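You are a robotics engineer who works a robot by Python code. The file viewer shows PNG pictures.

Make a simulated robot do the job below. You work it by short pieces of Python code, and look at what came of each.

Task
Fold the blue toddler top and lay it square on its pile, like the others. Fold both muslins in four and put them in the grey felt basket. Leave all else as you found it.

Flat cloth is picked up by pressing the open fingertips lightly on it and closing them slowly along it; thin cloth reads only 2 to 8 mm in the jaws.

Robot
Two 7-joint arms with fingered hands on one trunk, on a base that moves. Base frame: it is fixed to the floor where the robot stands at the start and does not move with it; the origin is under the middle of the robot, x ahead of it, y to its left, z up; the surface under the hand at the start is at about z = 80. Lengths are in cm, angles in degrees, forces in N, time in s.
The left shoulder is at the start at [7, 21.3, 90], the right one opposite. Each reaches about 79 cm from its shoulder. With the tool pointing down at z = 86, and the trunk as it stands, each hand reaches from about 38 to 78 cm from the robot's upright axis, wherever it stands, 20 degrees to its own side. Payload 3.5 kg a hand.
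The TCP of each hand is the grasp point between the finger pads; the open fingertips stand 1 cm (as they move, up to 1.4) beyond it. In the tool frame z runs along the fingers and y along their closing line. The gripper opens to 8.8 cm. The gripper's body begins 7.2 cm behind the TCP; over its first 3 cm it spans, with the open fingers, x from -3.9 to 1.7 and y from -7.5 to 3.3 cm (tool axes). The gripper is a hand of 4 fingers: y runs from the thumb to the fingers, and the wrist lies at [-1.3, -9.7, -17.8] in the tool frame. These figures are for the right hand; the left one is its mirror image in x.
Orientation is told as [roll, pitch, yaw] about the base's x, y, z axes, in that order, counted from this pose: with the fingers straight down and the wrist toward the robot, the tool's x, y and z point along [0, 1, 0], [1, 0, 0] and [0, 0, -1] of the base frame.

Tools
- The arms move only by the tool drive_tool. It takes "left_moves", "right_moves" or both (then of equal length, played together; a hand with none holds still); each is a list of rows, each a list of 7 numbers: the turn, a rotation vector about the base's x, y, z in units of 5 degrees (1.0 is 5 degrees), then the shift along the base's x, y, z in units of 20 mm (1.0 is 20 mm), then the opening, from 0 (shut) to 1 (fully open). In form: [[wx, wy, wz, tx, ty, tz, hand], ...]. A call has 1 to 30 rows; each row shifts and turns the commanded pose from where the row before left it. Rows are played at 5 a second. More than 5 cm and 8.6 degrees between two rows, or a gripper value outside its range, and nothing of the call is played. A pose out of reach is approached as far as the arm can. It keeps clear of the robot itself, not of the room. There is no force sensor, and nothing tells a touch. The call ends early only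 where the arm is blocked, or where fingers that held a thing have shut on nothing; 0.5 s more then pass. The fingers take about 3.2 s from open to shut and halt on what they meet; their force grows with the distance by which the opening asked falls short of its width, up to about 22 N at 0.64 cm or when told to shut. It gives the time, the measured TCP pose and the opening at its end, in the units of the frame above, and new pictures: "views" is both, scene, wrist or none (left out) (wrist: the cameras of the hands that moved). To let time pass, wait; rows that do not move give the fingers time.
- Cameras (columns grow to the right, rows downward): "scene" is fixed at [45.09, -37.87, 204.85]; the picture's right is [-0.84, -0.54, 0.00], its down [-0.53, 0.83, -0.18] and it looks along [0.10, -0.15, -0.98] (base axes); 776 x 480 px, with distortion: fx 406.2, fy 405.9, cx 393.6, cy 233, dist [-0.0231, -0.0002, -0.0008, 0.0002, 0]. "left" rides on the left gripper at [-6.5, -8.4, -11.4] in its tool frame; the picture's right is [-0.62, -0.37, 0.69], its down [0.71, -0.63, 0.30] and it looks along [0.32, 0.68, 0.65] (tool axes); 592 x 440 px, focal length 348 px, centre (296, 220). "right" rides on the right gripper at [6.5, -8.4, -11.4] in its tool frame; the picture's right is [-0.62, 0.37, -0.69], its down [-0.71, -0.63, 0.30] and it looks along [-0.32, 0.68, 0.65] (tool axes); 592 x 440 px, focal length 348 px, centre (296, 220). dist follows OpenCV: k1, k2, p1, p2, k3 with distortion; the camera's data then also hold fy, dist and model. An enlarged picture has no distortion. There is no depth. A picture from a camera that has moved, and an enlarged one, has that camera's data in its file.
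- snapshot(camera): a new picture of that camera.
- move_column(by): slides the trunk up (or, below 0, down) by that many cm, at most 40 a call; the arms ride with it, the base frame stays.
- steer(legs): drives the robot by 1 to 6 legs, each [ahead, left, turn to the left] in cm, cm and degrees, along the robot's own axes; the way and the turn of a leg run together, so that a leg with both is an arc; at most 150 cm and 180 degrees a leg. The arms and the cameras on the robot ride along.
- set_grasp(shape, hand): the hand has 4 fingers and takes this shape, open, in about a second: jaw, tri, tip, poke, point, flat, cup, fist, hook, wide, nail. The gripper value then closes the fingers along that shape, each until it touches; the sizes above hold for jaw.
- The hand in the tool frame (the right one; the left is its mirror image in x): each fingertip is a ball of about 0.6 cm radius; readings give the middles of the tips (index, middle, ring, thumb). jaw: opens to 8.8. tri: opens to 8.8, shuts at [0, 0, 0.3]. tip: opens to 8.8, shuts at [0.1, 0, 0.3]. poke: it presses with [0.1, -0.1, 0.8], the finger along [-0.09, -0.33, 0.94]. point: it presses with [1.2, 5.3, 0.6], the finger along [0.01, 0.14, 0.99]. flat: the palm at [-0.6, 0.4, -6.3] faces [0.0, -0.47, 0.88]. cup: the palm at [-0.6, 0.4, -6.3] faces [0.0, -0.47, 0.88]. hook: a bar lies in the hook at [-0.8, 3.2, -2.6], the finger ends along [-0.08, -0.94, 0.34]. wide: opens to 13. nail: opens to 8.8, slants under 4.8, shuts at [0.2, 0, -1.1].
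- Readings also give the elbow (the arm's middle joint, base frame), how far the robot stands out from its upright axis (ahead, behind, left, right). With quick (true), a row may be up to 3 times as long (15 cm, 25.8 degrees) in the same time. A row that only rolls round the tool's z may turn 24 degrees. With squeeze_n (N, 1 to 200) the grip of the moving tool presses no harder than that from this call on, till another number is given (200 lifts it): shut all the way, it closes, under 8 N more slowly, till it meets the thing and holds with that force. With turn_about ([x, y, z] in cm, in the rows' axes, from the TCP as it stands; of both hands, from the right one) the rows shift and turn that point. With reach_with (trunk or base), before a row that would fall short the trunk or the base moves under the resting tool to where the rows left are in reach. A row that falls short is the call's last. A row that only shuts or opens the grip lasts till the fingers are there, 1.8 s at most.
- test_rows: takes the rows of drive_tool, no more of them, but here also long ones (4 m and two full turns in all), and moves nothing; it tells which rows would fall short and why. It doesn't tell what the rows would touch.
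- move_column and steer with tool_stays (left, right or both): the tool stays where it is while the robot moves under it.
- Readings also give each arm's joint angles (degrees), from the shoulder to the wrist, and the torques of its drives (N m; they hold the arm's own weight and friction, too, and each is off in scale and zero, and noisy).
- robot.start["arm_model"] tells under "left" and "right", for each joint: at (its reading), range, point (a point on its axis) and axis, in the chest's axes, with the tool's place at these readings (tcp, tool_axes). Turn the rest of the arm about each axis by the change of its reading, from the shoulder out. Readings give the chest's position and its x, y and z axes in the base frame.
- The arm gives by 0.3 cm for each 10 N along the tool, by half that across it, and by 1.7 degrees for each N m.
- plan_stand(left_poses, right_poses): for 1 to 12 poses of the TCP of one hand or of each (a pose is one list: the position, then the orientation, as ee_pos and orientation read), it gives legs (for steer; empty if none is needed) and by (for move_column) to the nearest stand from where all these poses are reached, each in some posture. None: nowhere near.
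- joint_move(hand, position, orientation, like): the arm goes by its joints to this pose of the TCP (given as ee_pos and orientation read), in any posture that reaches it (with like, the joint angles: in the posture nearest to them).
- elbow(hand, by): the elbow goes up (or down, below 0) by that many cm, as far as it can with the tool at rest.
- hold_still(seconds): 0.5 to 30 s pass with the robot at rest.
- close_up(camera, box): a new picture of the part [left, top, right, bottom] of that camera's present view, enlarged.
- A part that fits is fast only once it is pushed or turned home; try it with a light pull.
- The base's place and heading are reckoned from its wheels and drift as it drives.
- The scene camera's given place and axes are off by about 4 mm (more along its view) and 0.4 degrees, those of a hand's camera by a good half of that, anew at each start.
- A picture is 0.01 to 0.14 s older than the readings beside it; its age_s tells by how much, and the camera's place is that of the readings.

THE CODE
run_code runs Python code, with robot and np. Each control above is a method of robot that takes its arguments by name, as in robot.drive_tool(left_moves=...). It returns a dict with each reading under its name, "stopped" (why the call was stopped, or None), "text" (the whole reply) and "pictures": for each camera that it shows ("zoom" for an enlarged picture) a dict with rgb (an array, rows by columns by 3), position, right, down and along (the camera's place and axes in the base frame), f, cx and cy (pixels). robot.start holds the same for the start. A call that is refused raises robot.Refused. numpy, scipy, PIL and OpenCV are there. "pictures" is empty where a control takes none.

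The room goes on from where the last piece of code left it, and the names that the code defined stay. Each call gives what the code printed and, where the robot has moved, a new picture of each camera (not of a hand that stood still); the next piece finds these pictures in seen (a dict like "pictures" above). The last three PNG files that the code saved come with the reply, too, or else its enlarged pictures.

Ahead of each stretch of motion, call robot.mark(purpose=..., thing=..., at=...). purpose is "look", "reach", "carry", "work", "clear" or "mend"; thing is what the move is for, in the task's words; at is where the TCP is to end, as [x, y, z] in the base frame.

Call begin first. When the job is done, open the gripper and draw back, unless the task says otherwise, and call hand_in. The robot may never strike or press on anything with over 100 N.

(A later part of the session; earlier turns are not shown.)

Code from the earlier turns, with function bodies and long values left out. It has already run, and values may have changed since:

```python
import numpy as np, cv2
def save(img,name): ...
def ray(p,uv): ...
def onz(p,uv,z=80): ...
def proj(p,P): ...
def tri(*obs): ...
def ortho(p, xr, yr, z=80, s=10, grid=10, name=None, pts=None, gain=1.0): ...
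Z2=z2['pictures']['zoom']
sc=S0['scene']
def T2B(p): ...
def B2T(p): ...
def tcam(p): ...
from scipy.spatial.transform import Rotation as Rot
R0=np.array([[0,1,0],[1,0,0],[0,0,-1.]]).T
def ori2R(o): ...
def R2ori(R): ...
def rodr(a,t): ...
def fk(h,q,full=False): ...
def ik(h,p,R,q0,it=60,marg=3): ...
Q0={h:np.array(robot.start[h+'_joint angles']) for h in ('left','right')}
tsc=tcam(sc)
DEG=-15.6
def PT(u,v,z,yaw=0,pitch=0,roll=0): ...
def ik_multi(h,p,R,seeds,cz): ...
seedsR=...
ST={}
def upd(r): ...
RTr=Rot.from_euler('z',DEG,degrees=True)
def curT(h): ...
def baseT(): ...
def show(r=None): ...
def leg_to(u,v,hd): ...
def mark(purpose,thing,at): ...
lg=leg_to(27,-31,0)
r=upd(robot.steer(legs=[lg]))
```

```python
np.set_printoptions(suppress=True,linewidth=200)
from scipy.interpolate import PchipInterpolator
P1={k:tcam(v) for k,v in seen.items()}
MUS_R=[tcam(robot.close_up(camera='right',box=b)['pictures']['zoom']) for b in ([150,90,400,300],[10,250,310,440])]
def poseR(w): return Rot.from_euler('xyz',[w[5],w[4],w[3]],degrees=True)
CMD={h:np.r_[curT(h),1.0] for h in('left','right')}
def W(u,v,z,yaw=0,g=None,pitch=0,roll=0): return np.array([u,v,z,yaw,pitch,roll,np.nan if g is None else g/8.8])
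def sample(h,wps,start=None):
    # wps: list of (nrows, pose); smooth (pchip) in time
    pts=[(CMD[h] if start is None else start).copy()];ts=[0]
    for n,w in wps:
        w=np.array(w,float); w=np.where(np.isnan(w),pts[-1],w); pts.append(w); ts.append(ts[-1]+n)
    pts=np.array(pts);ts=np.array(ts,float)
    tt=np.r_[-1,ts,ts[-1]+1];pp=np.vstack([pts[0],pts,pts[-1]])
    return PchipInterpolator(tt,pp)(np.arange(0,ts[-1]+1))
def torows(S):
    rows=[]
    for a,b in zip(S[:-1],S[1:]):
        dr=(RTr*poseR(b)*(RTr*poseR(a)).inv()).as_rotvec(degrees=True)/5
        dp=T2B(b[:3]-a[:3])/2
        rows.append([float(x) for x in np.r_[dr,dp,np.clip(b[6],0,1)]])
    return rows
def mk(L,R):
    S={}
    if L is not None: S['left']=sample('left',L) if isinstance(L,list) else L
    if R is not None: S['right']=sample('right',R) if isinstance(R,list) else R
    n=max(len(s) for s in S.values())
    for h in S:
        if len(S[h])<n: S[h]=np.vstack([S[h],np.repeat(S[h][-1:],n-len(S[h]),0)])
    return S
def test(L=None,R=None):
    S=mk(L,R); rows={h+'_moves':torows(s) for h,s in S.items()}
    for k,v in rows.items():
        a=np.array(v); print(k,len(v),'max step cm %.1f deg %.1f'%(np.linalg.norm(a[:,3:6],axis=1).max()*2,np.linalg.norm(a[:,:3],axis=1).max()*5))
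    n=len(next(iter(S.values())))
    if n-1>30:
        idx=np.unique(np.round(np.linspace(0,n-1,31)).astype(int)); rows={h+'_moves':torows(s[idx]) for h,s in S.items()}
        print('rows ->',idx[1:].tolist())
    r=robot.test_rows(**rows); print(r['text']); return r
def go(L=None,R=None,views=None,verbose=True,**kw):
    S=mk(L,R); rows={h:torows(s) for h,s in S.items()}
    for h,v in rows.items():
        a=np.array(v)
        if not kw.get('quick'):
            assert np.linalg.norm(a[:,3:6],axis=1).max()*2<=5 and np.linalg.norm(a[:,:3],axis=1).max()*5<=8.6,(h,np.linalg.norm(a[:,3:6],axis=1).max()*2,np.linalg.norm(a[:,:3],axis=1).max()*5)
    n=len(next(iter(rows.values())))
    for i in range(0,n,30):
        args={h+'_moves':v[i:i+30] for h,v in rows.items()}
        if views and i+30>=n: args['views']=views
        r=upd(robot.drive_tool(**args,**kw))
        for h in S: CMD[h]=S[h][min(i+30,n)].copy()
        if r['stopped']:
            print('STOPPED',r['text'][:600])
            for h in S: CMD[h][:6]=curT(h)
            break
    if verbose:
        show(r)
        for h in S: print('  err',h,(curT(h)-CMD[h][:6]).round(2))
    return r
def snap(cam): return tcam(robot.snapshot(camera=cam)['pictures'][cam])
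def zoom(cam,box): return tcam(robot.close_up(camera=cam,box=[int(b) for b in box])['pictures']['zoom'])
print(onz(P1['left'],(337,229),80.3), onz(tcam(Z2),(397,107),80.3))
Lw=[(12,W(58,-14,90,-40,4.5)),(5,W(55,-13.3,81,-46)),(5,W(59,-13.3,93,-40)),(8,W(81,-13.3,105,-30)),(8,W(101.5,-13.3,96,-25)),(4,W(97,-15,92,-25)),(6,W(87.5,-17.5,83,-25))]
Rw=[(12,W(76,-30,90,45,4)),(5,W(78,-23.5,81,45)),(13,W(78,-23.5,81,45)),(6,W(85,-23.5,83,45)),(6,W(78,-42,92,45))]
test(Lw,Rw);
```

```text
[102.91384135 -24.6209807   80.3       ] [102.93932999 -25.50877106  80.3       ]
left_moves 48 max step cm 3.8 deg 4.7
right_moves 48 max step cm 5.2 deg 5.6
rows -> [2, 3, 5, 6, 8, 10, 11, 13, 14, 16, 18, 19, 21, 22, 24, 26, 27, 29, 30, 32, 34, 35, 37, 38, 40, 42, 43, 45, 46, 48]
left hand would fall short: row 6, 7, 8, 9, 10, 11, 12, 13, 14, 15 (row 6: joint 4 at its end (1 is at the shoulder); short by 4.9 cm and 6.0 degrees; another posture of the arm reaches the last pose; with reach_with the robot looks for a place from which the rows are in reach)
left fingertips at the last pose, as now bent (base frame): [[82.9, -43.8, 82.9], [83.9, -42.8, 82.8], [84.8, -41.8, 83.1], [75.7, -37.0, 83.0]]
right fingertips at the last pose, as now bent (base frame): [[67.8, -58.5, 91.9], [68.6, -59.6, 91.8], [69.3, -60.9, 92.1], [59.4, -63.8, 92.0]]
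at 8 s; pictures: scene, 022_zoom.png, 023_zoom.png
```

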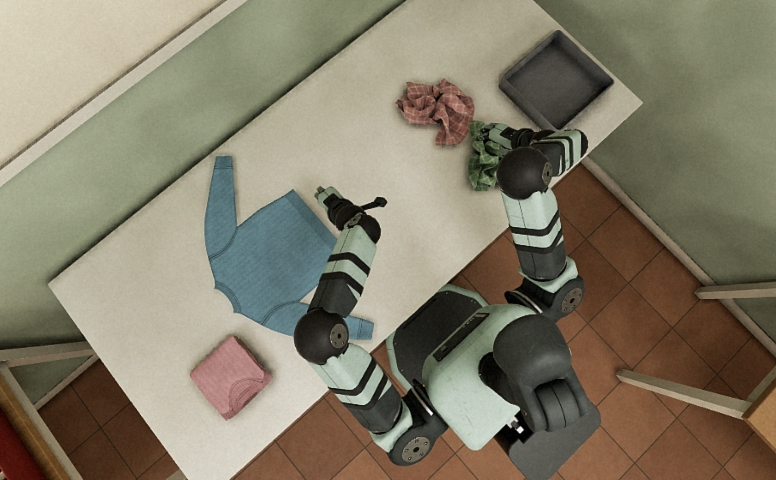

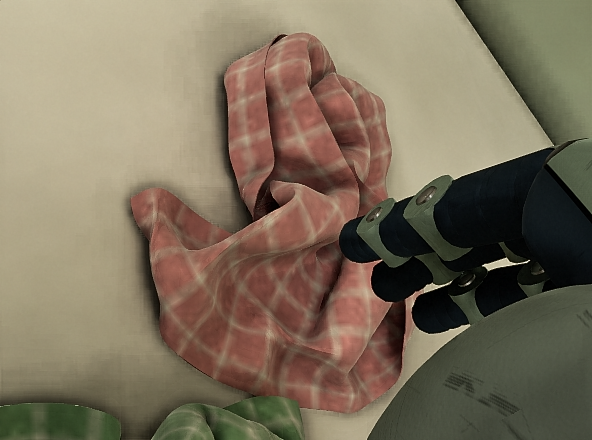

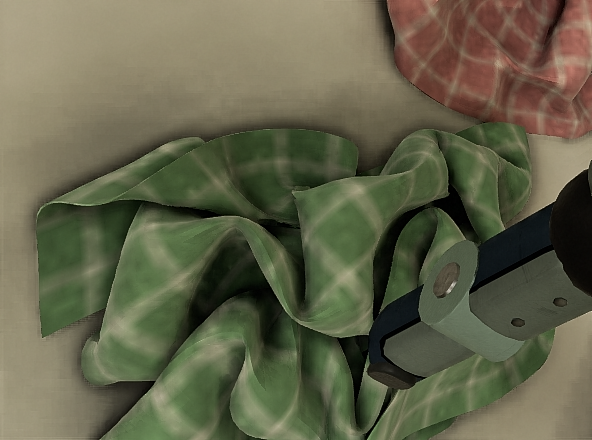

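```python
def simpath(h,S,base=None,cz=None,q=None,verbose=False):
    b=baseT() if base is None else base; cz=ST['chest position'][2] if cz is None else cz
    q=np.array(ST[h+'_joint angles']) if q is None else q
    Rb=Rot.from_euler('z',b[2],degrees=True).inv(); out=[]
    for w in S:
        p=Rb.apply(w[:3]-np.array([b[0],b[1],cz]))-np.array([0.3,0,0]); R=(Rb*poseR(w)).as_matrix()@R0
        q,e,Ps=ik(h,p,R,q,marg=1.5); out.append(np.r_[e,q,Ps[3][2]+cz])
    return np.array(out)
def summ(o): return 'maxerr %.1f bad %s qmin %s qmax %s'%(o[:,0].max(),np.where(o[:,0]>0.3)[0].tolist(),o[:,1:8].min(0).round(0),o[:,1:8].max(0).round(0))
for cz in (118,122,125,128):
  for y0 in (-46,-60,-30):
    Lw=[(12,W(60,-14,87,y0+6,4.5)),(5,W(55,-13.3,81,y0)),(5,W(63,-13.3,91,y0+6)),(8,W(81,-13.3,104,-30)),(8,W(101,-13.3,96,-20,pitch=-8)),(4,W(97,-15,92,-20)),(6,W(87.5,-17.5,83,-25))]
    print(cz,y0,summ(simpath('left',sample('left',Lw),cz=cz)))
  print('  R',summ(simpath('right',sample('right',Rw),cz=cz)))
```

```text
118 -46 maxerr 0.7 bad [11, 12, 13, 14, 19, 20, 21] qmin [  -2.   -1.   33.   28.   23.   -1. -112.] qmax [130.  73. 146. 142.  82.  37.   0.]
118 -60 maxerr 0.0 bad [] qmin [ 101.   -1.   22.   45.    1.  -19. -114.] qmax [141.  64.  53. 141.  53.  24.   0.]
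118 -30 maxerr 2.2 bad [10, 11, 12, 13, 14, 15, 16, 17, 18, 19, 20, 21, 22, 23] qmin [  -9.   -1.   39.   28.   26.   -1. -110.] qmax [130.  67. 146. 142.  82.  49.   2.]
  R maxerr 0.0 bad [] qmin [105. -22. -66.  67. -67.  -3. -42.] qmax [137.   4.  12. 130.  -9.  17. -20.]
122 -46 maxerr 0.0 bad [] qmin [  88.   -2.   22.   41.  -19.  -18. -115.] qmax [137.  59.  51. 139.  51.  38.   2.]
122 -60 maxerr 0.0 bad [] qmin [  95.   -2.   18.   42.  -12.  -18. -118.] qmax [137.  56.  51. 136.  51.  27.   2.]
122 -30 maxerr 0.1 bad [] qmin [  76.   -2.   28.   40.  -31.  -17. -116.] qmax [132.  59.  51. 142.  51.  54.   2.]
  R maxerr 0.0 bad [] qmin [ 97. -22. -62.  61. -65.  -2. -43.] qmax [129.   7.  10. 128.  -8.  24. -21.]
125 -46 maxerr 0.0 bad [] qmin [  84.   -3.   17.   37.  -28.  -19. -115.] qmax [135.  51.  49. 135.  49.  40.   2.]
125 -60 maxerr 0.0 bad [] qmin [  90.   -3.   15.   37.  -21.  -19. -118.] qmax [135.  49.  49. 132.  49.  30.   2.]
125 -30 maxerr 0.0 bad [] qmin [  76.   -3.   19.   37.  -42.  -19. -114.] qmax [135.  49.  49. 139.  49.  54.   3.]
  R maxerr 0.0 bad [] qmin [ 90. -22. -59.  55. -64.  -2. -44.] qmax [125.  10.   9. 127.  -8.  28. -22.]
128 -46 maxerr 0.0 bad [] qmin [  80.   -4.   11.   30.  -37.  -20. -112.] qmax [132.  42.  47. 131.  48.  41.   2.]
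128 -60 maxerr 0.0 bad [] qmin [  85.   -4.   10.   30.  -30.  -20. -116.] qmax [132.  42.  47. 127.  48.  32.   2.]
128 -30 maxerr 0.0 bad [] qmin [  76.   -4.   10.   30.  -52.  -20. -107.] qmax [134.  37.  47. 134.  48.  54.   3.]
  R maxerr 0.0 bad [] qmin [ 83. -22. -55.  47. -63.  -4. -44.] qmax [121.  13.   7. 124.  -8.  31. -23.]
at 8 s; pictures: none, as the robot has not moved
```

```python
mark('reach','blue toddler top',[55,-13,85])
r=upd(robot.move_column(by=7,tool_stays='both'))
for h in CMD: CMD[h][:6]=curT(h)
Lw=[(9,W(63,-17,91,-35,5)),(6,W(55.3,-12.6,85,-46,4.2))]
Rw=[(10,W(75,-33,90,30,4.5)),(5,W(77.6,-23.0,85,38,3.2))]
t=test(Lw,Rw)
if 'short' not in t['text']:
    r=go(Lw,Rw)
```

```text
left_moves 15 max step cm 4.0 deg 5.3
right_moves 15 max step cm 5.5 deg 4.0
every row is in reach
left fingertips at the last pose, as now bent (base frame): [[51.7, -31.4, 85.0], [53.0, -30.8, 84.9], [54.2, -30.2, 85.2], [47.4, -22.5, 85.1]]
right fingertips at the last pose, as now bent (base frame): [[72.8, -40.6, 84.9], [73.5, -41.8, 84.8], [74.0, -43.1, 85.1], [63.9, -44.8, 85.0]]
Traceback (most recent call last):
  File "code12", line 9, in <module>
    r=go(Lw,Rw)
  File "code10", line 46, in go
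    assert np.linalg.norm(a[:,3:6],axis=1).max()*2<=5 and np.linalg.norm(a[:,:3],axis=1).max()*5<=8.6,(h,np.linalg.norm(a[:,3:6],axis=1).max()*2,np.linalg.norm(a[:,:3],axis=1).max()*5)
           ^^^^^^^^^^^^^^^^^^^^^^^^^^^^^^^^^^^^^^^^^^^^^^^^^^^^^^^^^^^^^^^^^^^^^^^^^^^^^^^^^^^^^^^^^^
AssertionError: ('right', np.float64(5.523181641324805), np.float64(4.042485473978422))
at 9 s; pictures: scene
```

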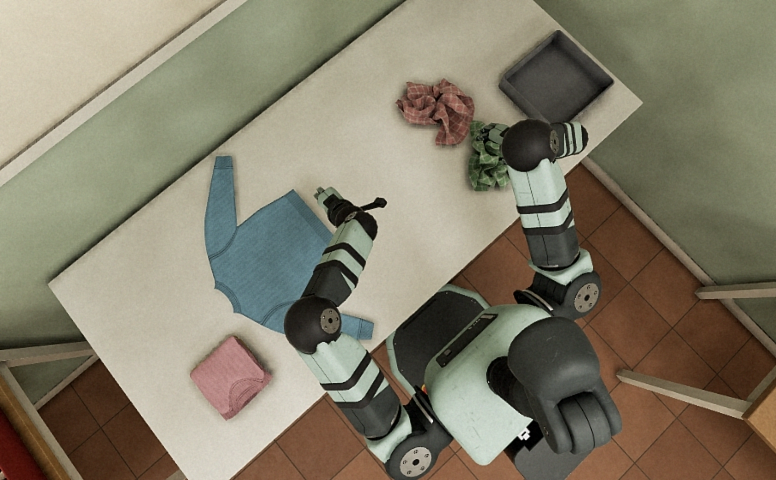

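```python
Lw=[(11,W(63,-17,91,-35,5)),(7,W(55.3,-12.6,85,-46,4.2))]
Rw=[(12,W(75,-33,90,30,4.5)),(6,W(77.6,-23.0,85,38,3.2))]
r=go(Lw,Rw)
P2={k:snap(k) for k in('left','right')}
ortho(P2['left'],(46,70),(-26,0),z=80.3,s=25,grid=2,name='ol.png',gain=1.1)
ortho(P2['right'],(68,96),(-32,-6),z=80.3,s=25,grid=2,name='or.png',gain=1.1)
```

```text
t 14.0 base [ 27.  -30.2   0.2] chest z 124.82
  left [ 55.23 -12.43  85.23 -46.     0.    -0.2 ] gap 4.22 q [96.1, 59.7, 16.1, 137.0, -17.6, 33.3, -114.0] tau [7.3, 0.55, 1.82, 2.48, -0.5, 0.12, 0.05] elb [ 50.  16. 124.]
     tips [[-0.47, 2.71, 0.45], [0.85, 2.81, 0.35], [2.32, 2.71, 0.02], [0.03, -2.77, 0.36]]
  right [ 77.46 -22.86  85.15  38.    -0.    -0.3 ] gap 3.3 q [100.9, -12.3, 29.4, 83.9, 10.6, 17.0, -28.5] tau [18.9, 1.47, 2.69, -2.29, -0.5, 0.53, 0.01] elb [ 62. -44. 128.]
     tips [[0.53, 2.21, 0.31], [-0.94, 2.19, 0.3], [-2.32, 2.28, -0.04], [0.04, -2.21, 0.26]]
  err left [-0.07  0.17  0.23  0.    0.   -0.2 ]
  err right [-0.14  0.14  0.15  0.   -0.   -0.3 ]
at 14 s; pictures: scene, right, left, ol.png, or.png
```

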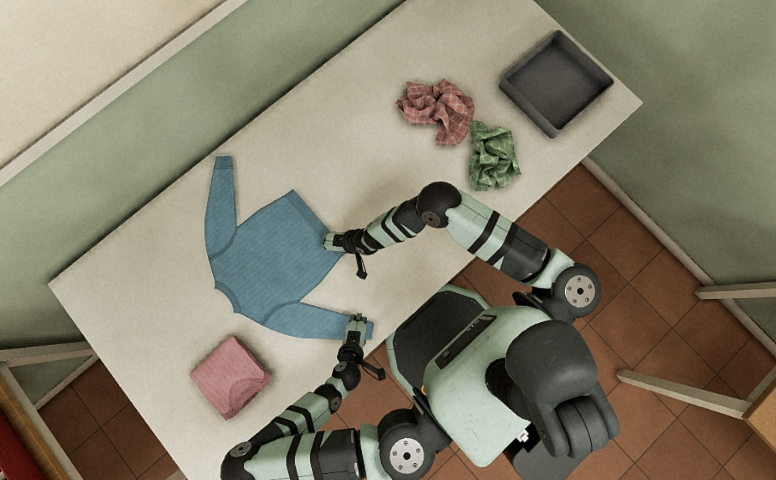

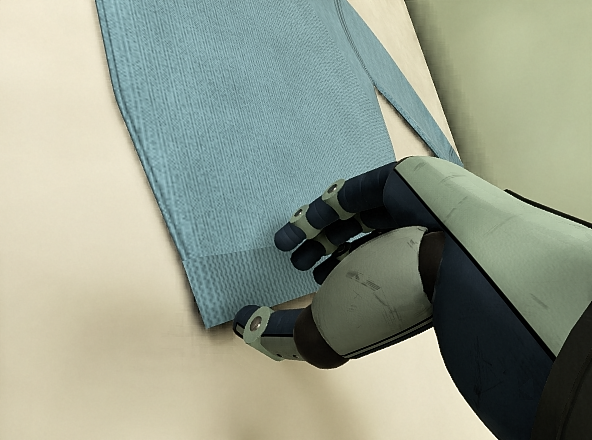

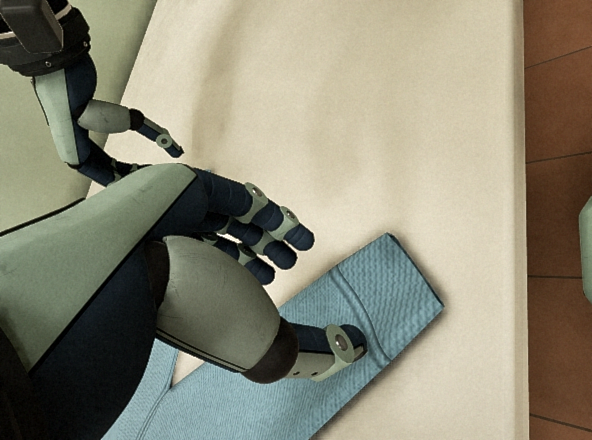

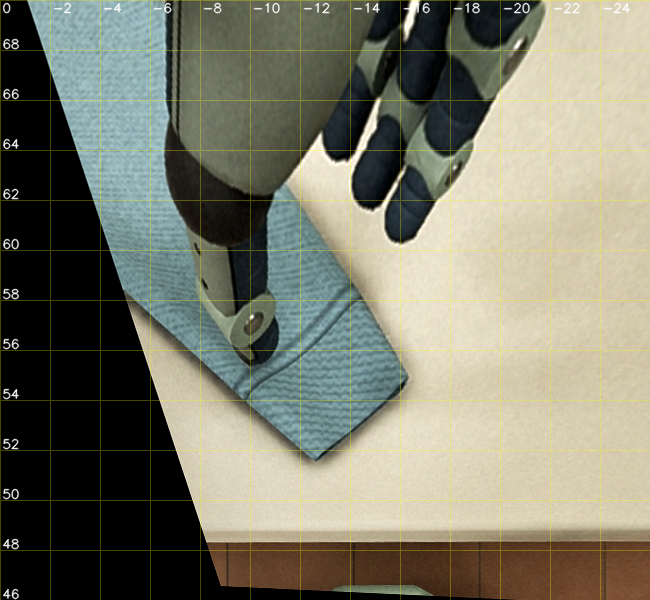

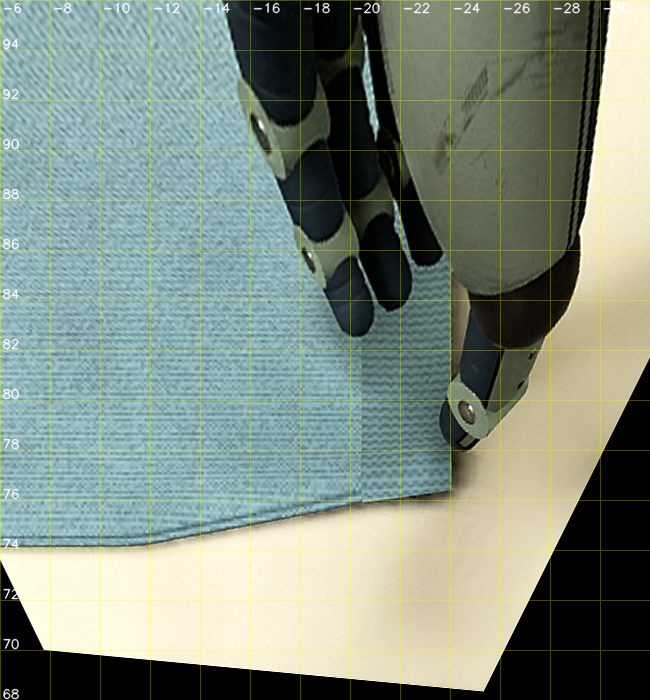

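```python
def brief():
    for h in('left','right'):
        print(' ',h,'err',(curT(h)-CMD[h][:6]).round(2),'z',round(curT(h)[2],2),'gap',ST[h+'_finger_gap'],'tau',ST[h+'_joint torques'],'tips',ST[h+'_fingertips'])
r=go([(5,W(55.1,-12.65,81.3,-46,4.2))],[(5,W(77.4,-22.6,81.3,26,2.6))],verbose=False);brief()
r=go([(2,W(55.1,-12.65,80.8,-46,4.2))],[(2,W(77.4,-22.6,80.8,26,2.6))],verbose=False);brief()
def tcpzoom(h,half=110):
    c=(300,290)
    return zoom(h,[c[0]-half*1.35,c[1]-half,c[0]+half*1.35,c[1]+half])
a=tcpzoom('left');b=tcpzoom('right')
```

```text
left err [-0.09  0.1   0.19  0.    0.   -0.2 ] z 81.49 gap 4.22 tau [7.7, 1.69, 1.61, 2.56, -0.57, -0.04, 0.07] tips [[-0.47, 2.71, 0.45], [0.85, 2.81, 0.35], [2.32, 2.71, 0.02], [0.03, -2.77, 0.36]]
  right err [-0.18  0.07  0.09  0.    0.2   0.  ] z 81.39 gap 2.75 tau [18.53, 0.01, 3.03, -1.72, -0.33, 0.49, -0.03] tips [[0.44, 1.85, 0.23], [-0.88, 1.89, 0.3], [-2.33, 1.98, -0.04], [0.02, -1.99, 0.27]]
  left err [-0.11  0.12  0.3   0.    0.   -0.2 ] z 81.1 gap 4.22 tau [6.73, 1.0, 1.88, 1.77, -0.29, 0.14, 0.13] tips [[-0.47, 2.71, 0.45], [0.85, 2.81, 0.35], [2.32, 2.71, 0.02], [0.03, -2.77, 0.36]]
  right err [-0.04  0.16  0.42  0.   -0.2  -0.  ] z 81.22 gap 2.73 tau [15.1, -0.19, 2.62, -0.41, -0.18, -0.17, 0.01] tips [[0.54, 1.81, 0.31], [-0.94, 1.71, 0.27], [-2.33, 1.98, -0.04], [0.02, -1.99, 0.27]]
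at 16 s; pictures: scene, right, left, 035_zoom.png, 036_zoom.png
```

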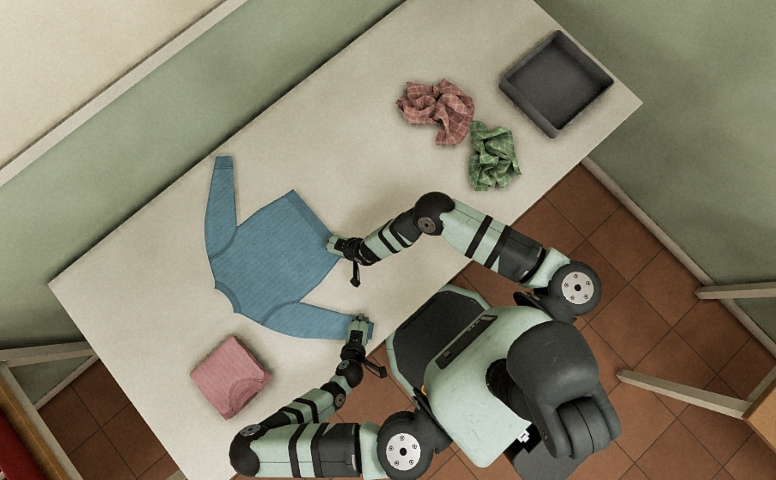

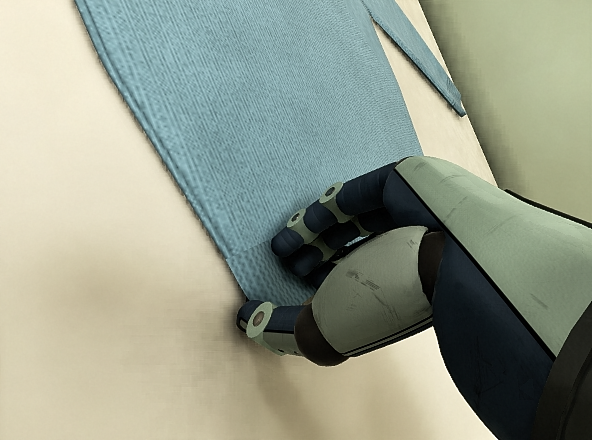

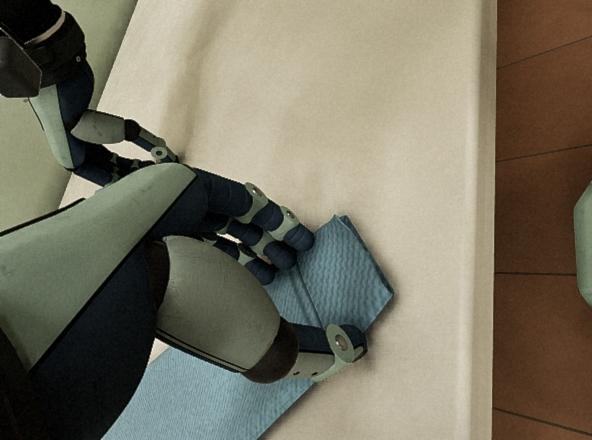

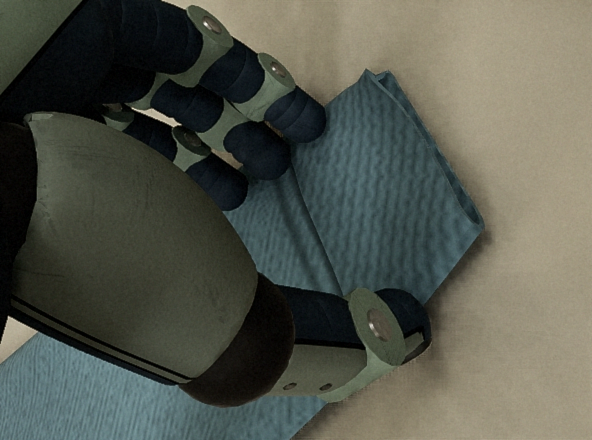

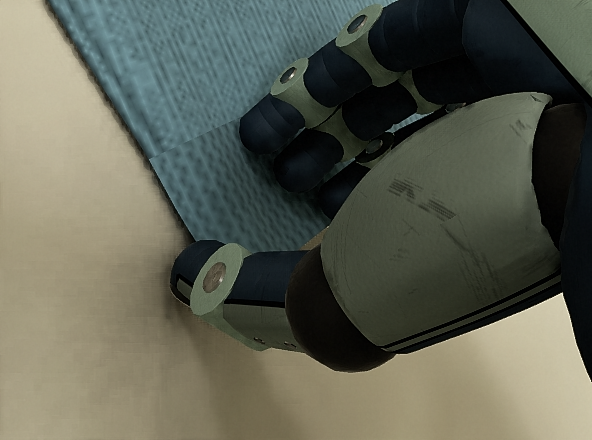

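```python
def pinch_path(h,z=None,shift=0.0,step=0.42,hold=3,press=2):
    # close along the cloth; shift: TCP travel along tool y as a share of half the gap (+1 keeps the fingers still, -1 the thumb)
    a=CMD[h].copy();S=[a.copy()]
    if z is not None and abs(z-a[2])>0.02:
        for k in range(1,press+1):
            b=a.copy();b[2]=a[2]+(z-a[2])*k/press;S.append(b)
        a=S[-1].copy()
    g=a[6]*8.8;n=max(1,int(round(g/step)))
    y=np.array([np.cos(np.radians(a[3])),np.sin(np.radians(a[3])),0])
    for k in range(1,n+1):
        b=a.copy();b[6]=a[6]*(1-k/n);b[:3]+=y*shift*(g-0.5)/2*k/n;S.append(b)
    for k in range(hold):S.append(S[-1].copy())
    return np.array(S)
mark('work','blue toddler top',[55.1,-12.65,81])
r=go(pinch_path('left',80.55),pinch_path('right',80.7,shift=0.8),verbose=False);brief()
a=tcpzoom('left');b=tcpzoom('right')
```

```text
left err [-0.2   0.02  0.47 -0.   -0.2  -0.4 ] z 81.02 gap 0.42 tau [6.84, 1.76, 0.36, 0.17, 0.15, 0.68, 0.01] tips [[-0.29, 0.7, 0.3], [0.92, 0.65, 0.16], [2.27, 0.33, 0.03], [0.11, -0.44, 0.14]]
  right err [ 0.05  0.21  0.48  0.1  -0.2  -0.1 ] z 81.18 gap 0.0 tau [13.51, 0.42, 1.78, 0.13, 0.23, -0.43, -0.07] tips [[0.62, 0.04, 0.35], [-1.04, -0.26, 0.31], [-2.26, -0.09, 0.0], [-0.16, 0.4, 0.16]]
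at 20 s; pictures: scene, right, left, 039_zoom.png, 040_zoom.png
```

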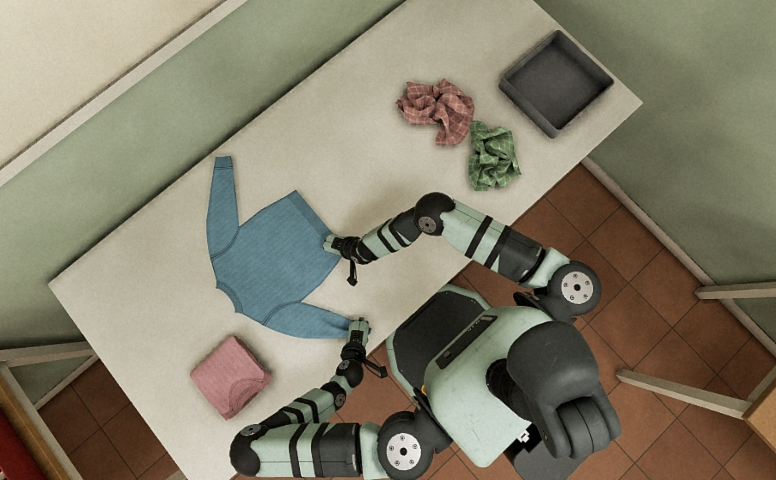

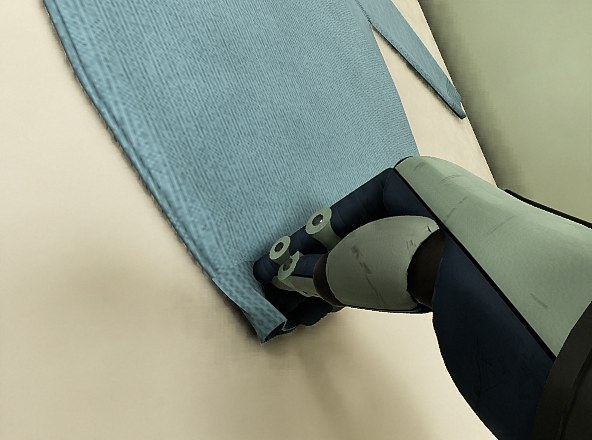

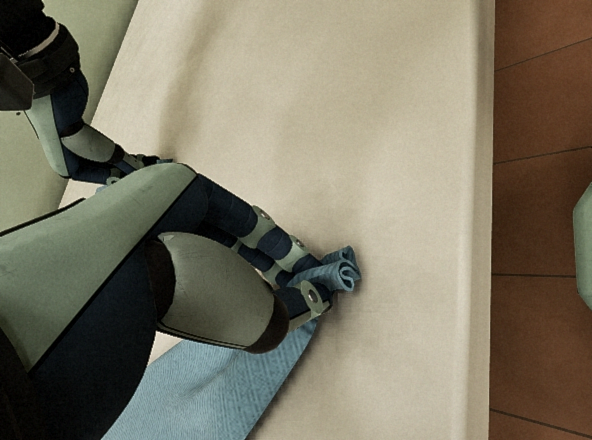

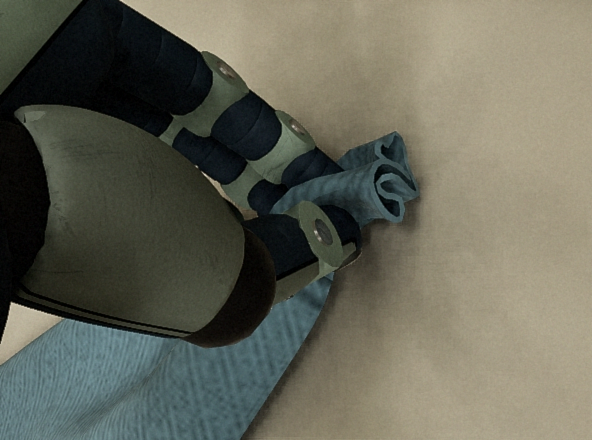

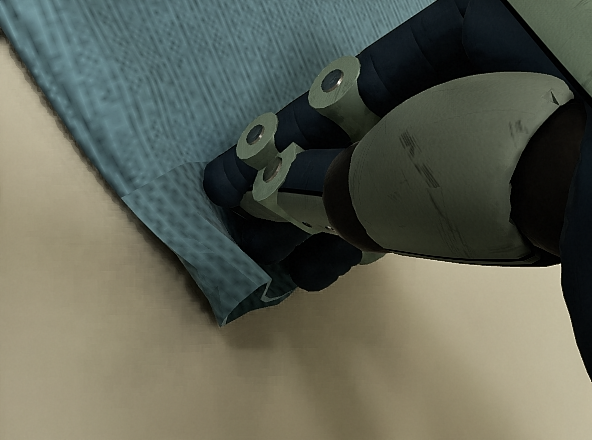

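```python
mark('work','blue toddler top',[84,-12.6,105])
uc=81.2
def arc(th,rad=24.8,v=-12.6,yaw=-40,uc=81.2,sg=1,**k): return W(uc-sg*rad*np.cos(np.radians(th)),v,80.8+rad*np.sin(np.radians(th)),yaw,**k)
Lw=[(3,W(55.6,-12.6,84,-46)),(4,arc(30,yaw=-44)),(5,arc(60,yaw=-38)),(7,arc(100,25.3,yaw=-30))]
Rw=[(3,W(77.8,-22.5,82.2,26,2.0)),(7,W(74,-30,86.5,26,4.5))]
t=test(Lw,Rw)
if 'short' not in t['text']: r=go(Lw,Rw)
```

```text
left_moves 19 max step cm 3.3 deg 1.5
right_moves 19 max step cm 1.9 deg 0.0
every row is in reach
left fingertips at the last pose, as now bent (base frame): [[79.4, -35.7, 105.6], [80.1, -34.8, 105.7], [80.9, -33.6, 105.9], [78.8, -34.5, 105.8]]
right fingertips at the last pose, as now bent (base frame): [[63.1, -48.0, 86.3], [63.0, -49.7, 86.3], [63.4, -50.9, 86.6], [63.5, -48.7, 86.5]]
t 24.0 base [ 27.  -30.2   0.2] chest z 124.73
  left [ 85.52 -12.51 105.93 -30.2   -0.3   -0.3 ] gap 0.1 q [131.4, 28.7, 27.7, 96.2, 14.9, -9.2, -48.9] tau [13.81, -1.52, 4.27, -5.45, -0.58, 0.63, 0.1] elb [ 55.   4. 140.]
     tips [[-0.44, 0.66, 0.35], [0.98, 0.64, 0.27], [2.3, 0.09, 0.0], [0.34, -0.24, 0.07]]
  right [ 73.87 -29.86  86.66  26.1    0.1   -0.1 ] gap 4.28 q [104.6, -0.4, 35.1, 103.6, 21.3, 31.9, -21.1] tau [17.73, 1.2, 3.23, -1.05, -0.31, 0.45, -0.01] elb [ 63. -50. 130.]
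     tips [[0.56, 2.88, 0.42], [-0.88, 2.77, 0.43], [-2.33, 2.86, 0.04], [-0.05, -2.96, 0.33]]
  err left [-0.08  0.09  0.21 -0.2  -0.3  -0.3 ]
  err right [-0.13  0.14  0.16  0.1   0.1  -0.1 ]
at 24 s; pictures: scene, right, left
```

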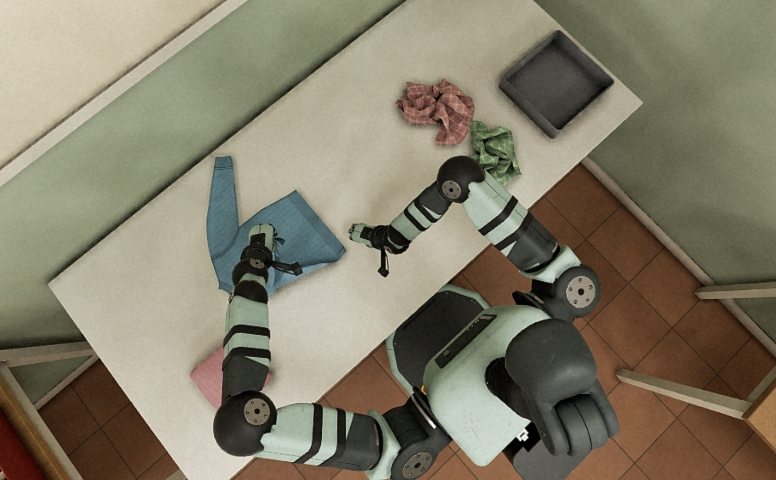

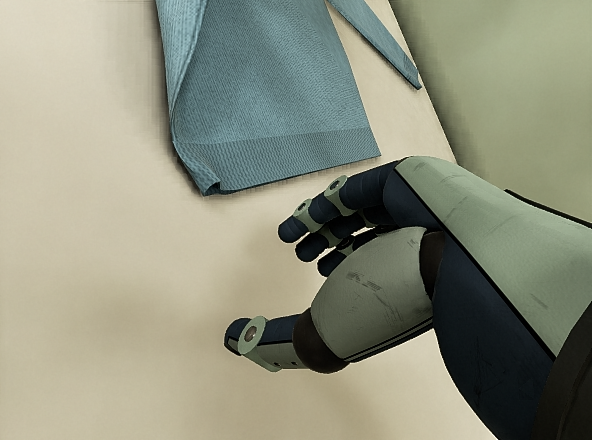

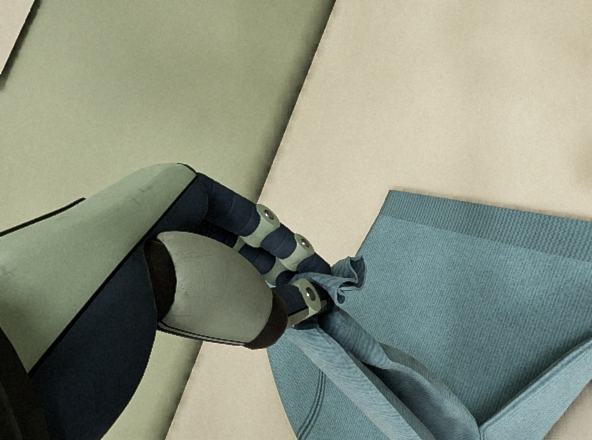

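```python
a=zoom('right',[130,60,330,210])
s=zoom('scene',[180,140,400,360])
ortho(s,(62,112),(-32,22),z=80.5,s=14,grid=5,name='o.png',gain=1.2)
ortho(snap('right'),(68,110),(-32,4),z=80.4,s=16,grid=5,name='or.png',gain=1.1)
save(a['rgb'],'a.png')
```

```text
at 25 s; pictures: o.png, or.png, a.png
```

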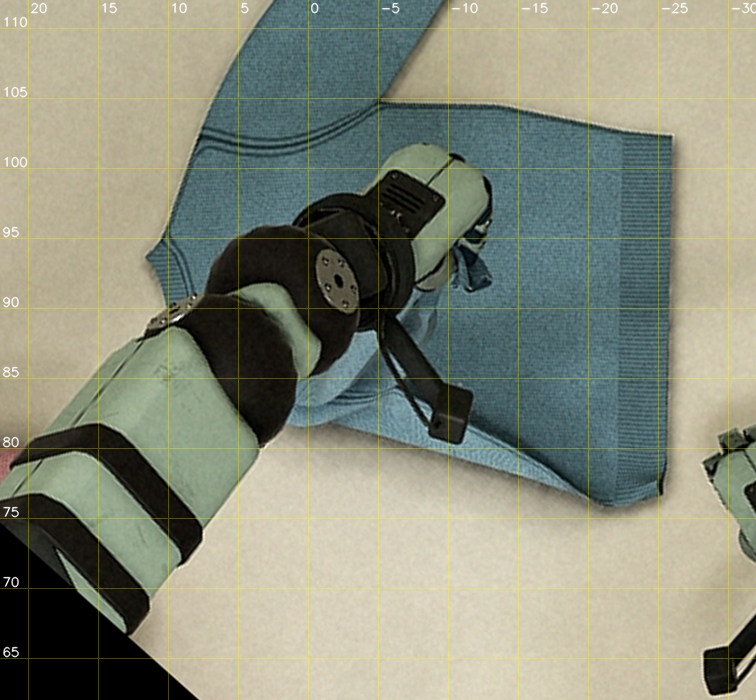

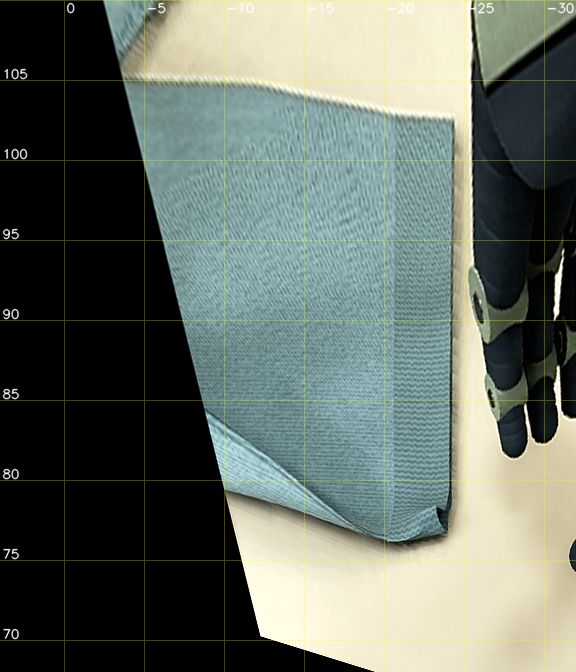

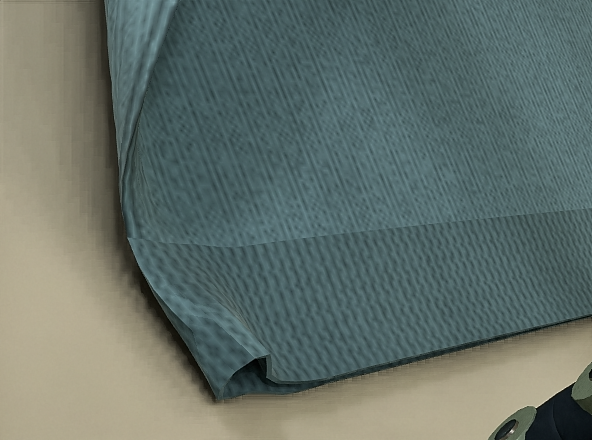

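```python
mark('mend','blue toddler top',[77.6,-22.3,81])
Rw=[(5,W(77.3,-23,83.5,17,3.3,pitch=-5)),(4,W(77.6,-22.3,80.7,15,3.3,pitch=-5))]
t=test(None,Rw)
if 'short' not in t['text']:
    r=go(None,Rw,verbose=False);brief()
    a=tcpzoom('right')
    r=go(None,pinch_path('right',None,shift=0.2),verbose=False);brief()
    b=tcpzoom('right')
```

```text
right_moves 9 max step cm 2.3 deg 2.9
every row is in reach
right fingertips at the last pose, as now bent (base frame): [[71.5, -41.7, 80.7], [71.5, -43.1, 80.7], [71.5, -44.5, 81.1], [65.8, -42.2, 80.3]]
  left err [-0.11  0.09  0.18 -0.1   0.   -0.1 ] z 105.9 gap 0.1 tau [14.07, -1.35, 4.15, -5.48, -0.35, 0.45, 0.15] tips [[-0.44, 0.66, 0.35], [0.98, 0.64, 0.27], [2.3, 0.09, 0.0], [0.34, -0.24, 0.07]]
  right err [-0.09  0.22  0.66  0.    0.4   0.  ] z 81.36 gap 3.38 tau [12.63, 0.41, 2.04, -0.36, 0.15, -0.26, -0.05] tips [[0.47, 2.22, 0.35], [-0.91, 2.33, 0.27], [-2.32, 2.4, 0.06], [-0.11, -2.36, 0.16]]
  left err [-0.08  0.15  0.21 -0.2   0.1  -0.1 ] z 105.93 gap 0.1 tau [14.12, -1.19, 3.81, -5.33, -0.5, 0.52, 0.09] tips [[-0.44, 0.66, 0.35], [0.98, 0.64, 0.27], [2.3, 0.09, 0.0], [0.34, -0.24, 0.07]]
  right err [-0.11  0.2   0.39 -0.1  -0.1   0.  ] z 81.09 gap 0.82 tau [14.19, 0.06, 2.36, -0.64, 0.23, -0.16, -0.05] tips [[0.36, 0.87, 0.13], [-0.91, 0.86, 0.16], [-2.34, 0.59, 0.15], [0.0, -0.28, 0.0]]
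at 31 s; pictures: scene, right, 050_zoom.png, 052_zoom.png
```

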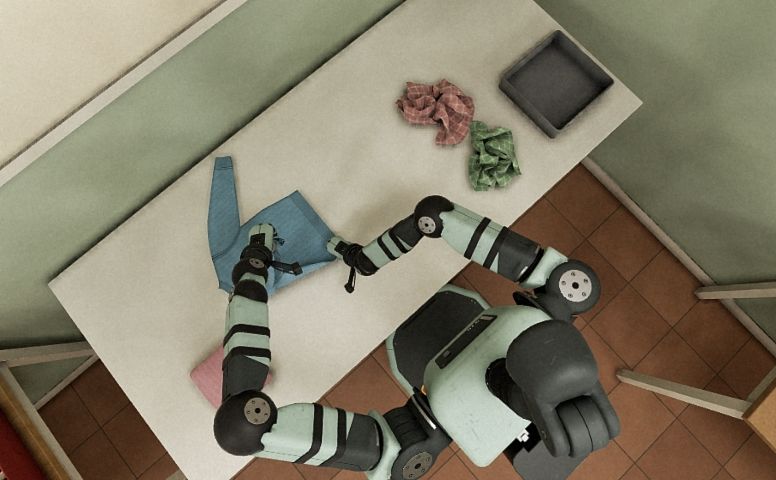

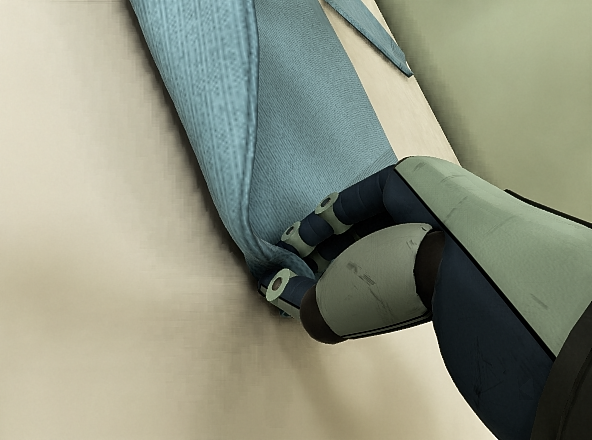

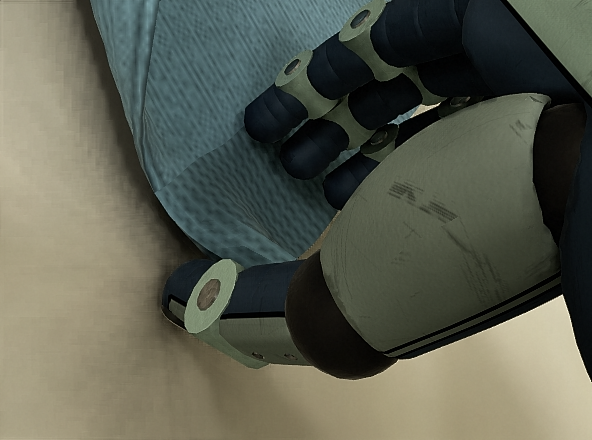

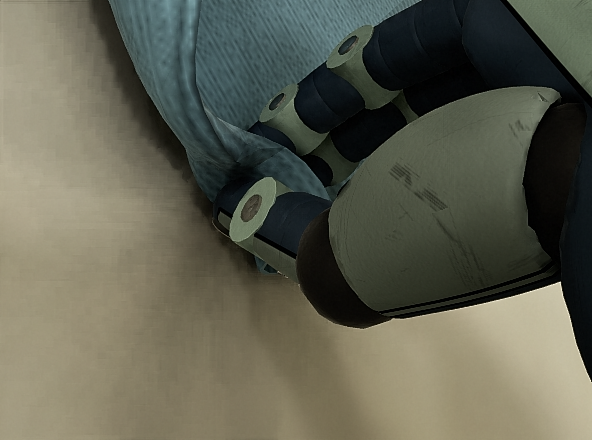

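```python
mark('work','blue toddler top',[99.5,-13,97])
Lw=[(6,arc(120,25.3,v=-12.8,yaw=-26,uc=80.6)),(6,arc(140,25.3,v=-13,yaw=-20,uc=80.6,pitch=-5))]
Rw=[(5,W(79.3,-22.2,83.3,18,pitch=8)),(7,W(83.0,-22.4,83.0,22,pitch=24))]
t=test(Lw,Rw)
if 'short' not in t['text']:
    r=go(Lw,Rw)
    s=zoom('scene',[180,140,400,360])
    ortho(s,(62,112),(-32,22),z=80.5,s=14,grid=5,name='o.png',gain=1.2)
```

```text
left_moves 12 max step cm 1.9 deg 1.8
right_moves 12 max step cm 0.8 deg 3.5
right hand would fall short: row 10, 11 (row 10: joint 2 at its end (1 is at the shoulder); short by 0.6 cm and 2.0 degrees; the last pose is in reach with the trunk moved by -5.0 cm; with reach_with the robot looks for a place from which the rows are in reach)
left fingertips at the last pose, as now bent (base frame): [[93.0, -40.0, 97.0], [93.9, -38.8, 97.0], [94.2, -37.5, 97.3], [92.7, -38.9, 97.2]]
right fingertips at the last pose, as now bent (base frame): [[74.5, -43.3, 82.6], [74.6, -44.5, 82.6], [74.6, -46.0, 82.8], [73.5, -43.8, 83.2]]
at 31 s; pictures: scene
```

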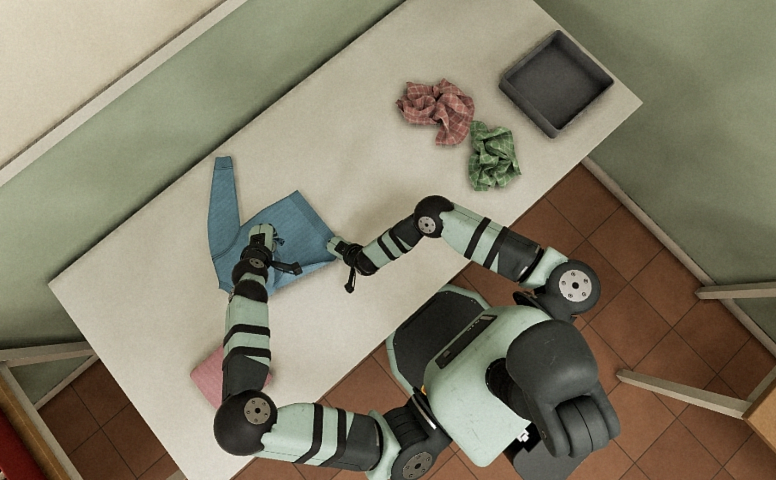

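```python
Rw=[(5,W(79.3,-22.2,83.3,19,pitch=4)),(7,W(83.0,-22.4,83.0,25,pitch=14))]
t=test(Lw,Rw)
if 'short' not in t['text']:
    r=go(Lw,Rw)
    s=zoom('scene',[180,140,400,360])
    ortho(s,(62,112),(-32,22),z=80.5,s=14,grid=5,name='o.png',gain=1.2)
```

```text
left_moves 12 max step cm 1.9 deg 1.8
right_moves 12 max step cm 0.8 deg 2.6
every row is in reach
left fingertips at the last pose, as now bent (base frame): [[93.0, -40.0, 97.0], [93.9, -38.8, 97.0], [94.2, -37.5, 97.3], [92.7, -38.9, 97.2]]
right fingertips at the last pose, as now bent (base frame): [[74.5, -43.2, 82.7], [74.8, -44.5, 82.7], [74.7, -45.9, 82.9], [73.5, -43.8, 83.2]]
t 34.6 base [ 27.  -30.2   0.2] chest z 124.87
  left [ 99.95 -12.83  97.33 -20.1   -4.9   -0.3 ] gap 0.1 q [99.2, 12.2, 31.0, 45.1, 8.6, -18.2, -43.1] tau [18.38, 0.56, 2.2, -6.26, -0.44, 0.62, 0.13] elb [ 63.  -4. 127.]
     tips [[-0.44, 0.66, 0.35], [1.05, 0.53, 0.34], [2.3, 0.09, 0.0], [0.34, -0.24, 0.07]]
  right [ 82.82 -22.32  83.06  25.1   14.1   -0.2 ] gap 0.78 q [85.1, -18.9, 39.4, 43.1, 34.1, -10.8, -34.5] tau [20.12, 0.14, 2.49, -3.31, -0.34, 0.35, 0.01] elb [ 61. -40. 120.]
     tips [[0.36, 0.87, 0.13], [-0.91, 0.86, 0.16], [-2.26, 0.48, 0.14], [0.11, -0.34, -0.02]]
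  err left [-0.03  0.17  0.27 -0.1   0.1  -0.3 ]
  err right [-0.18  0.08  0.06  0.1   0.1  -0.2 ]
at 35 s; pictures: scene, right, left, o.png
```

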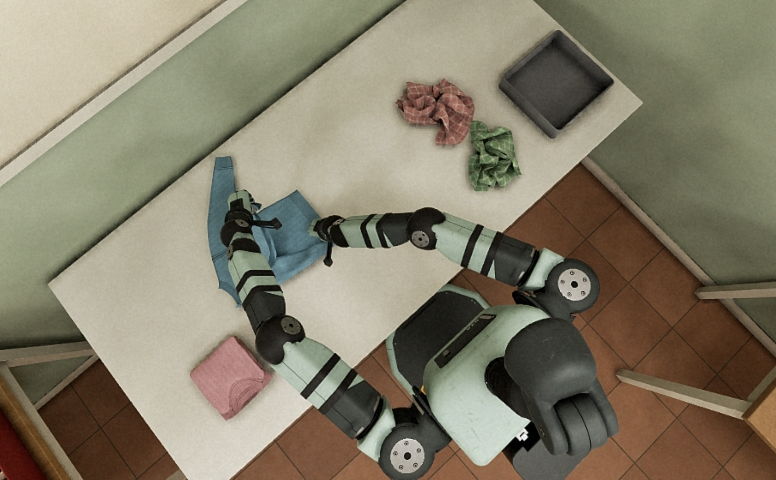

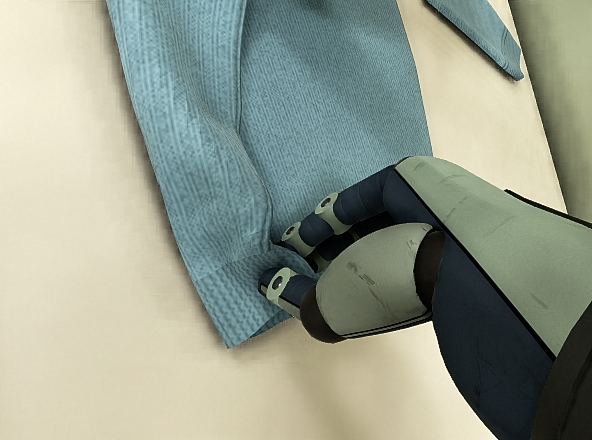

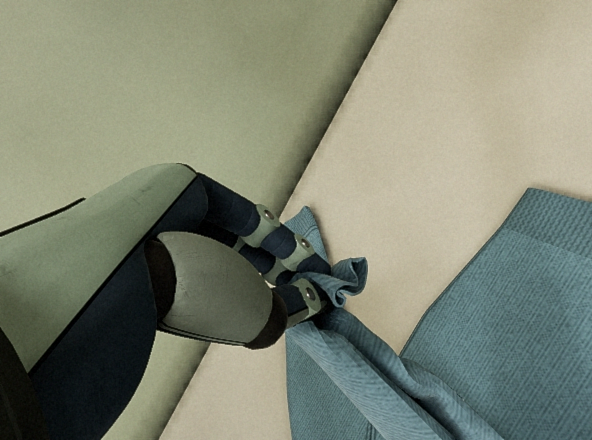

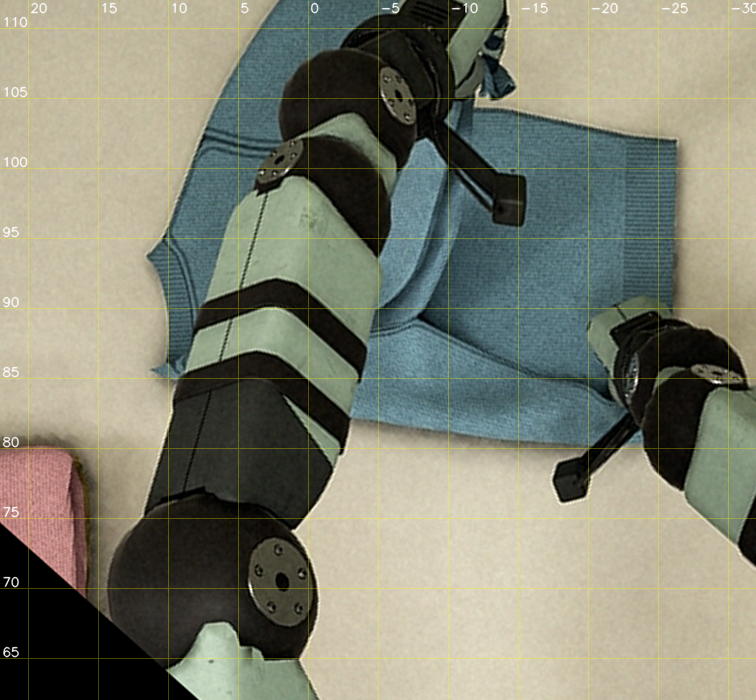

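```python
mark('work','blue toddler top',[83,-11,102.5])
Rw=[(3,W(83.6,-22.4,82.1,27,0,pitch=10)),(6,W(84.9,-21.9,82.2,30,2.6,pitch=6)),(4,W(84.5,-24,86,36,3.5,pitch=0)),(8,W(74,-30,88,55,4.5))]
Lw=[(9,CMD['left'].copy()),(6,W(91,-11.5,101.8,-30,pitch=0)),(6,W(81.5,-11,102.3,-38))]
t=test(Lw,Rw)
if 'short' not in t['text']:
    r=go(Lw,Rw)
    s=zoom('scene',[180,140,400,360])
    ortho(s,(62,112),(-32,22),z=80.5,s=14,grid=5,name='o.png',gain=1.2)
    ortho(snap('right'),(68,110),(-30,20),z=80.4,s=16,grid=5,name='or.png',gain=1.1)
```

```text
left_moves 21 max step cm 2.3 deg 2.5
right_moves 21 max step cm 2.2 deg 3.2
every row is in reach
left fingertips at the last pose, as now bent (base frame): [[75.5, -33.1, 102.2], [76.7, -32.3, 102.2], [77.4, -31.1, 102.5], [75.6, -31.9, 102.4]]
right fingertips at the last pose, as now bent (base frame): [[63.5, -47.8, 87.9], [64.4, -48.8, 87.9], [64.9, -50.1, 88.0], [62.8, -48.8, 88.1]]
t 40.1 base [ 27.  -30.2   0.2] chest z 124.85
  left [ 81.46 -10.83 102.53 -38.    -0.1   -0.1 ] gap 0.1 q [131.6, 34.3, 22.5, 103.8, 9.0, -7.0, -59.7] tau [13.18, -2.52, 3.96, -4.2, -0.63, 0.46, 0.11] elb [ 54.   7. 139.]
     tips [[-0.44, 0.66, 0.35], [1.05, 0.53, 0.34], [2.3, 0.09, 0.0], [0.34, -0.24, 0.07]]
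  right [ 73.79 -29.92  88.07  54.8   -0.1   -0.3 ] gap 4.38 q [105.3, 8.6, 32.4, 101.6, 2.0, 15.0, -59.8] tau [17.72, 0.4, 3.52, -1.39, -0.78, 0.25, 0.01] elb [ 63. -54. 130.]
     tips [[0.47, 2.82, 0.29], [-0.97, 2.84, 0.36], [-2.26, 2.83, 0.09], [-0.03, -2.91, 0.22]]
  err left [-0.04  0.17  0.23  0.   -0.1  -0.1 ]
  err right [-0.21  0.08  0.07 -0.2  -0.1  -0.3 ]
at 40 s; pictures: scene, right, left, o.png, or.png
```

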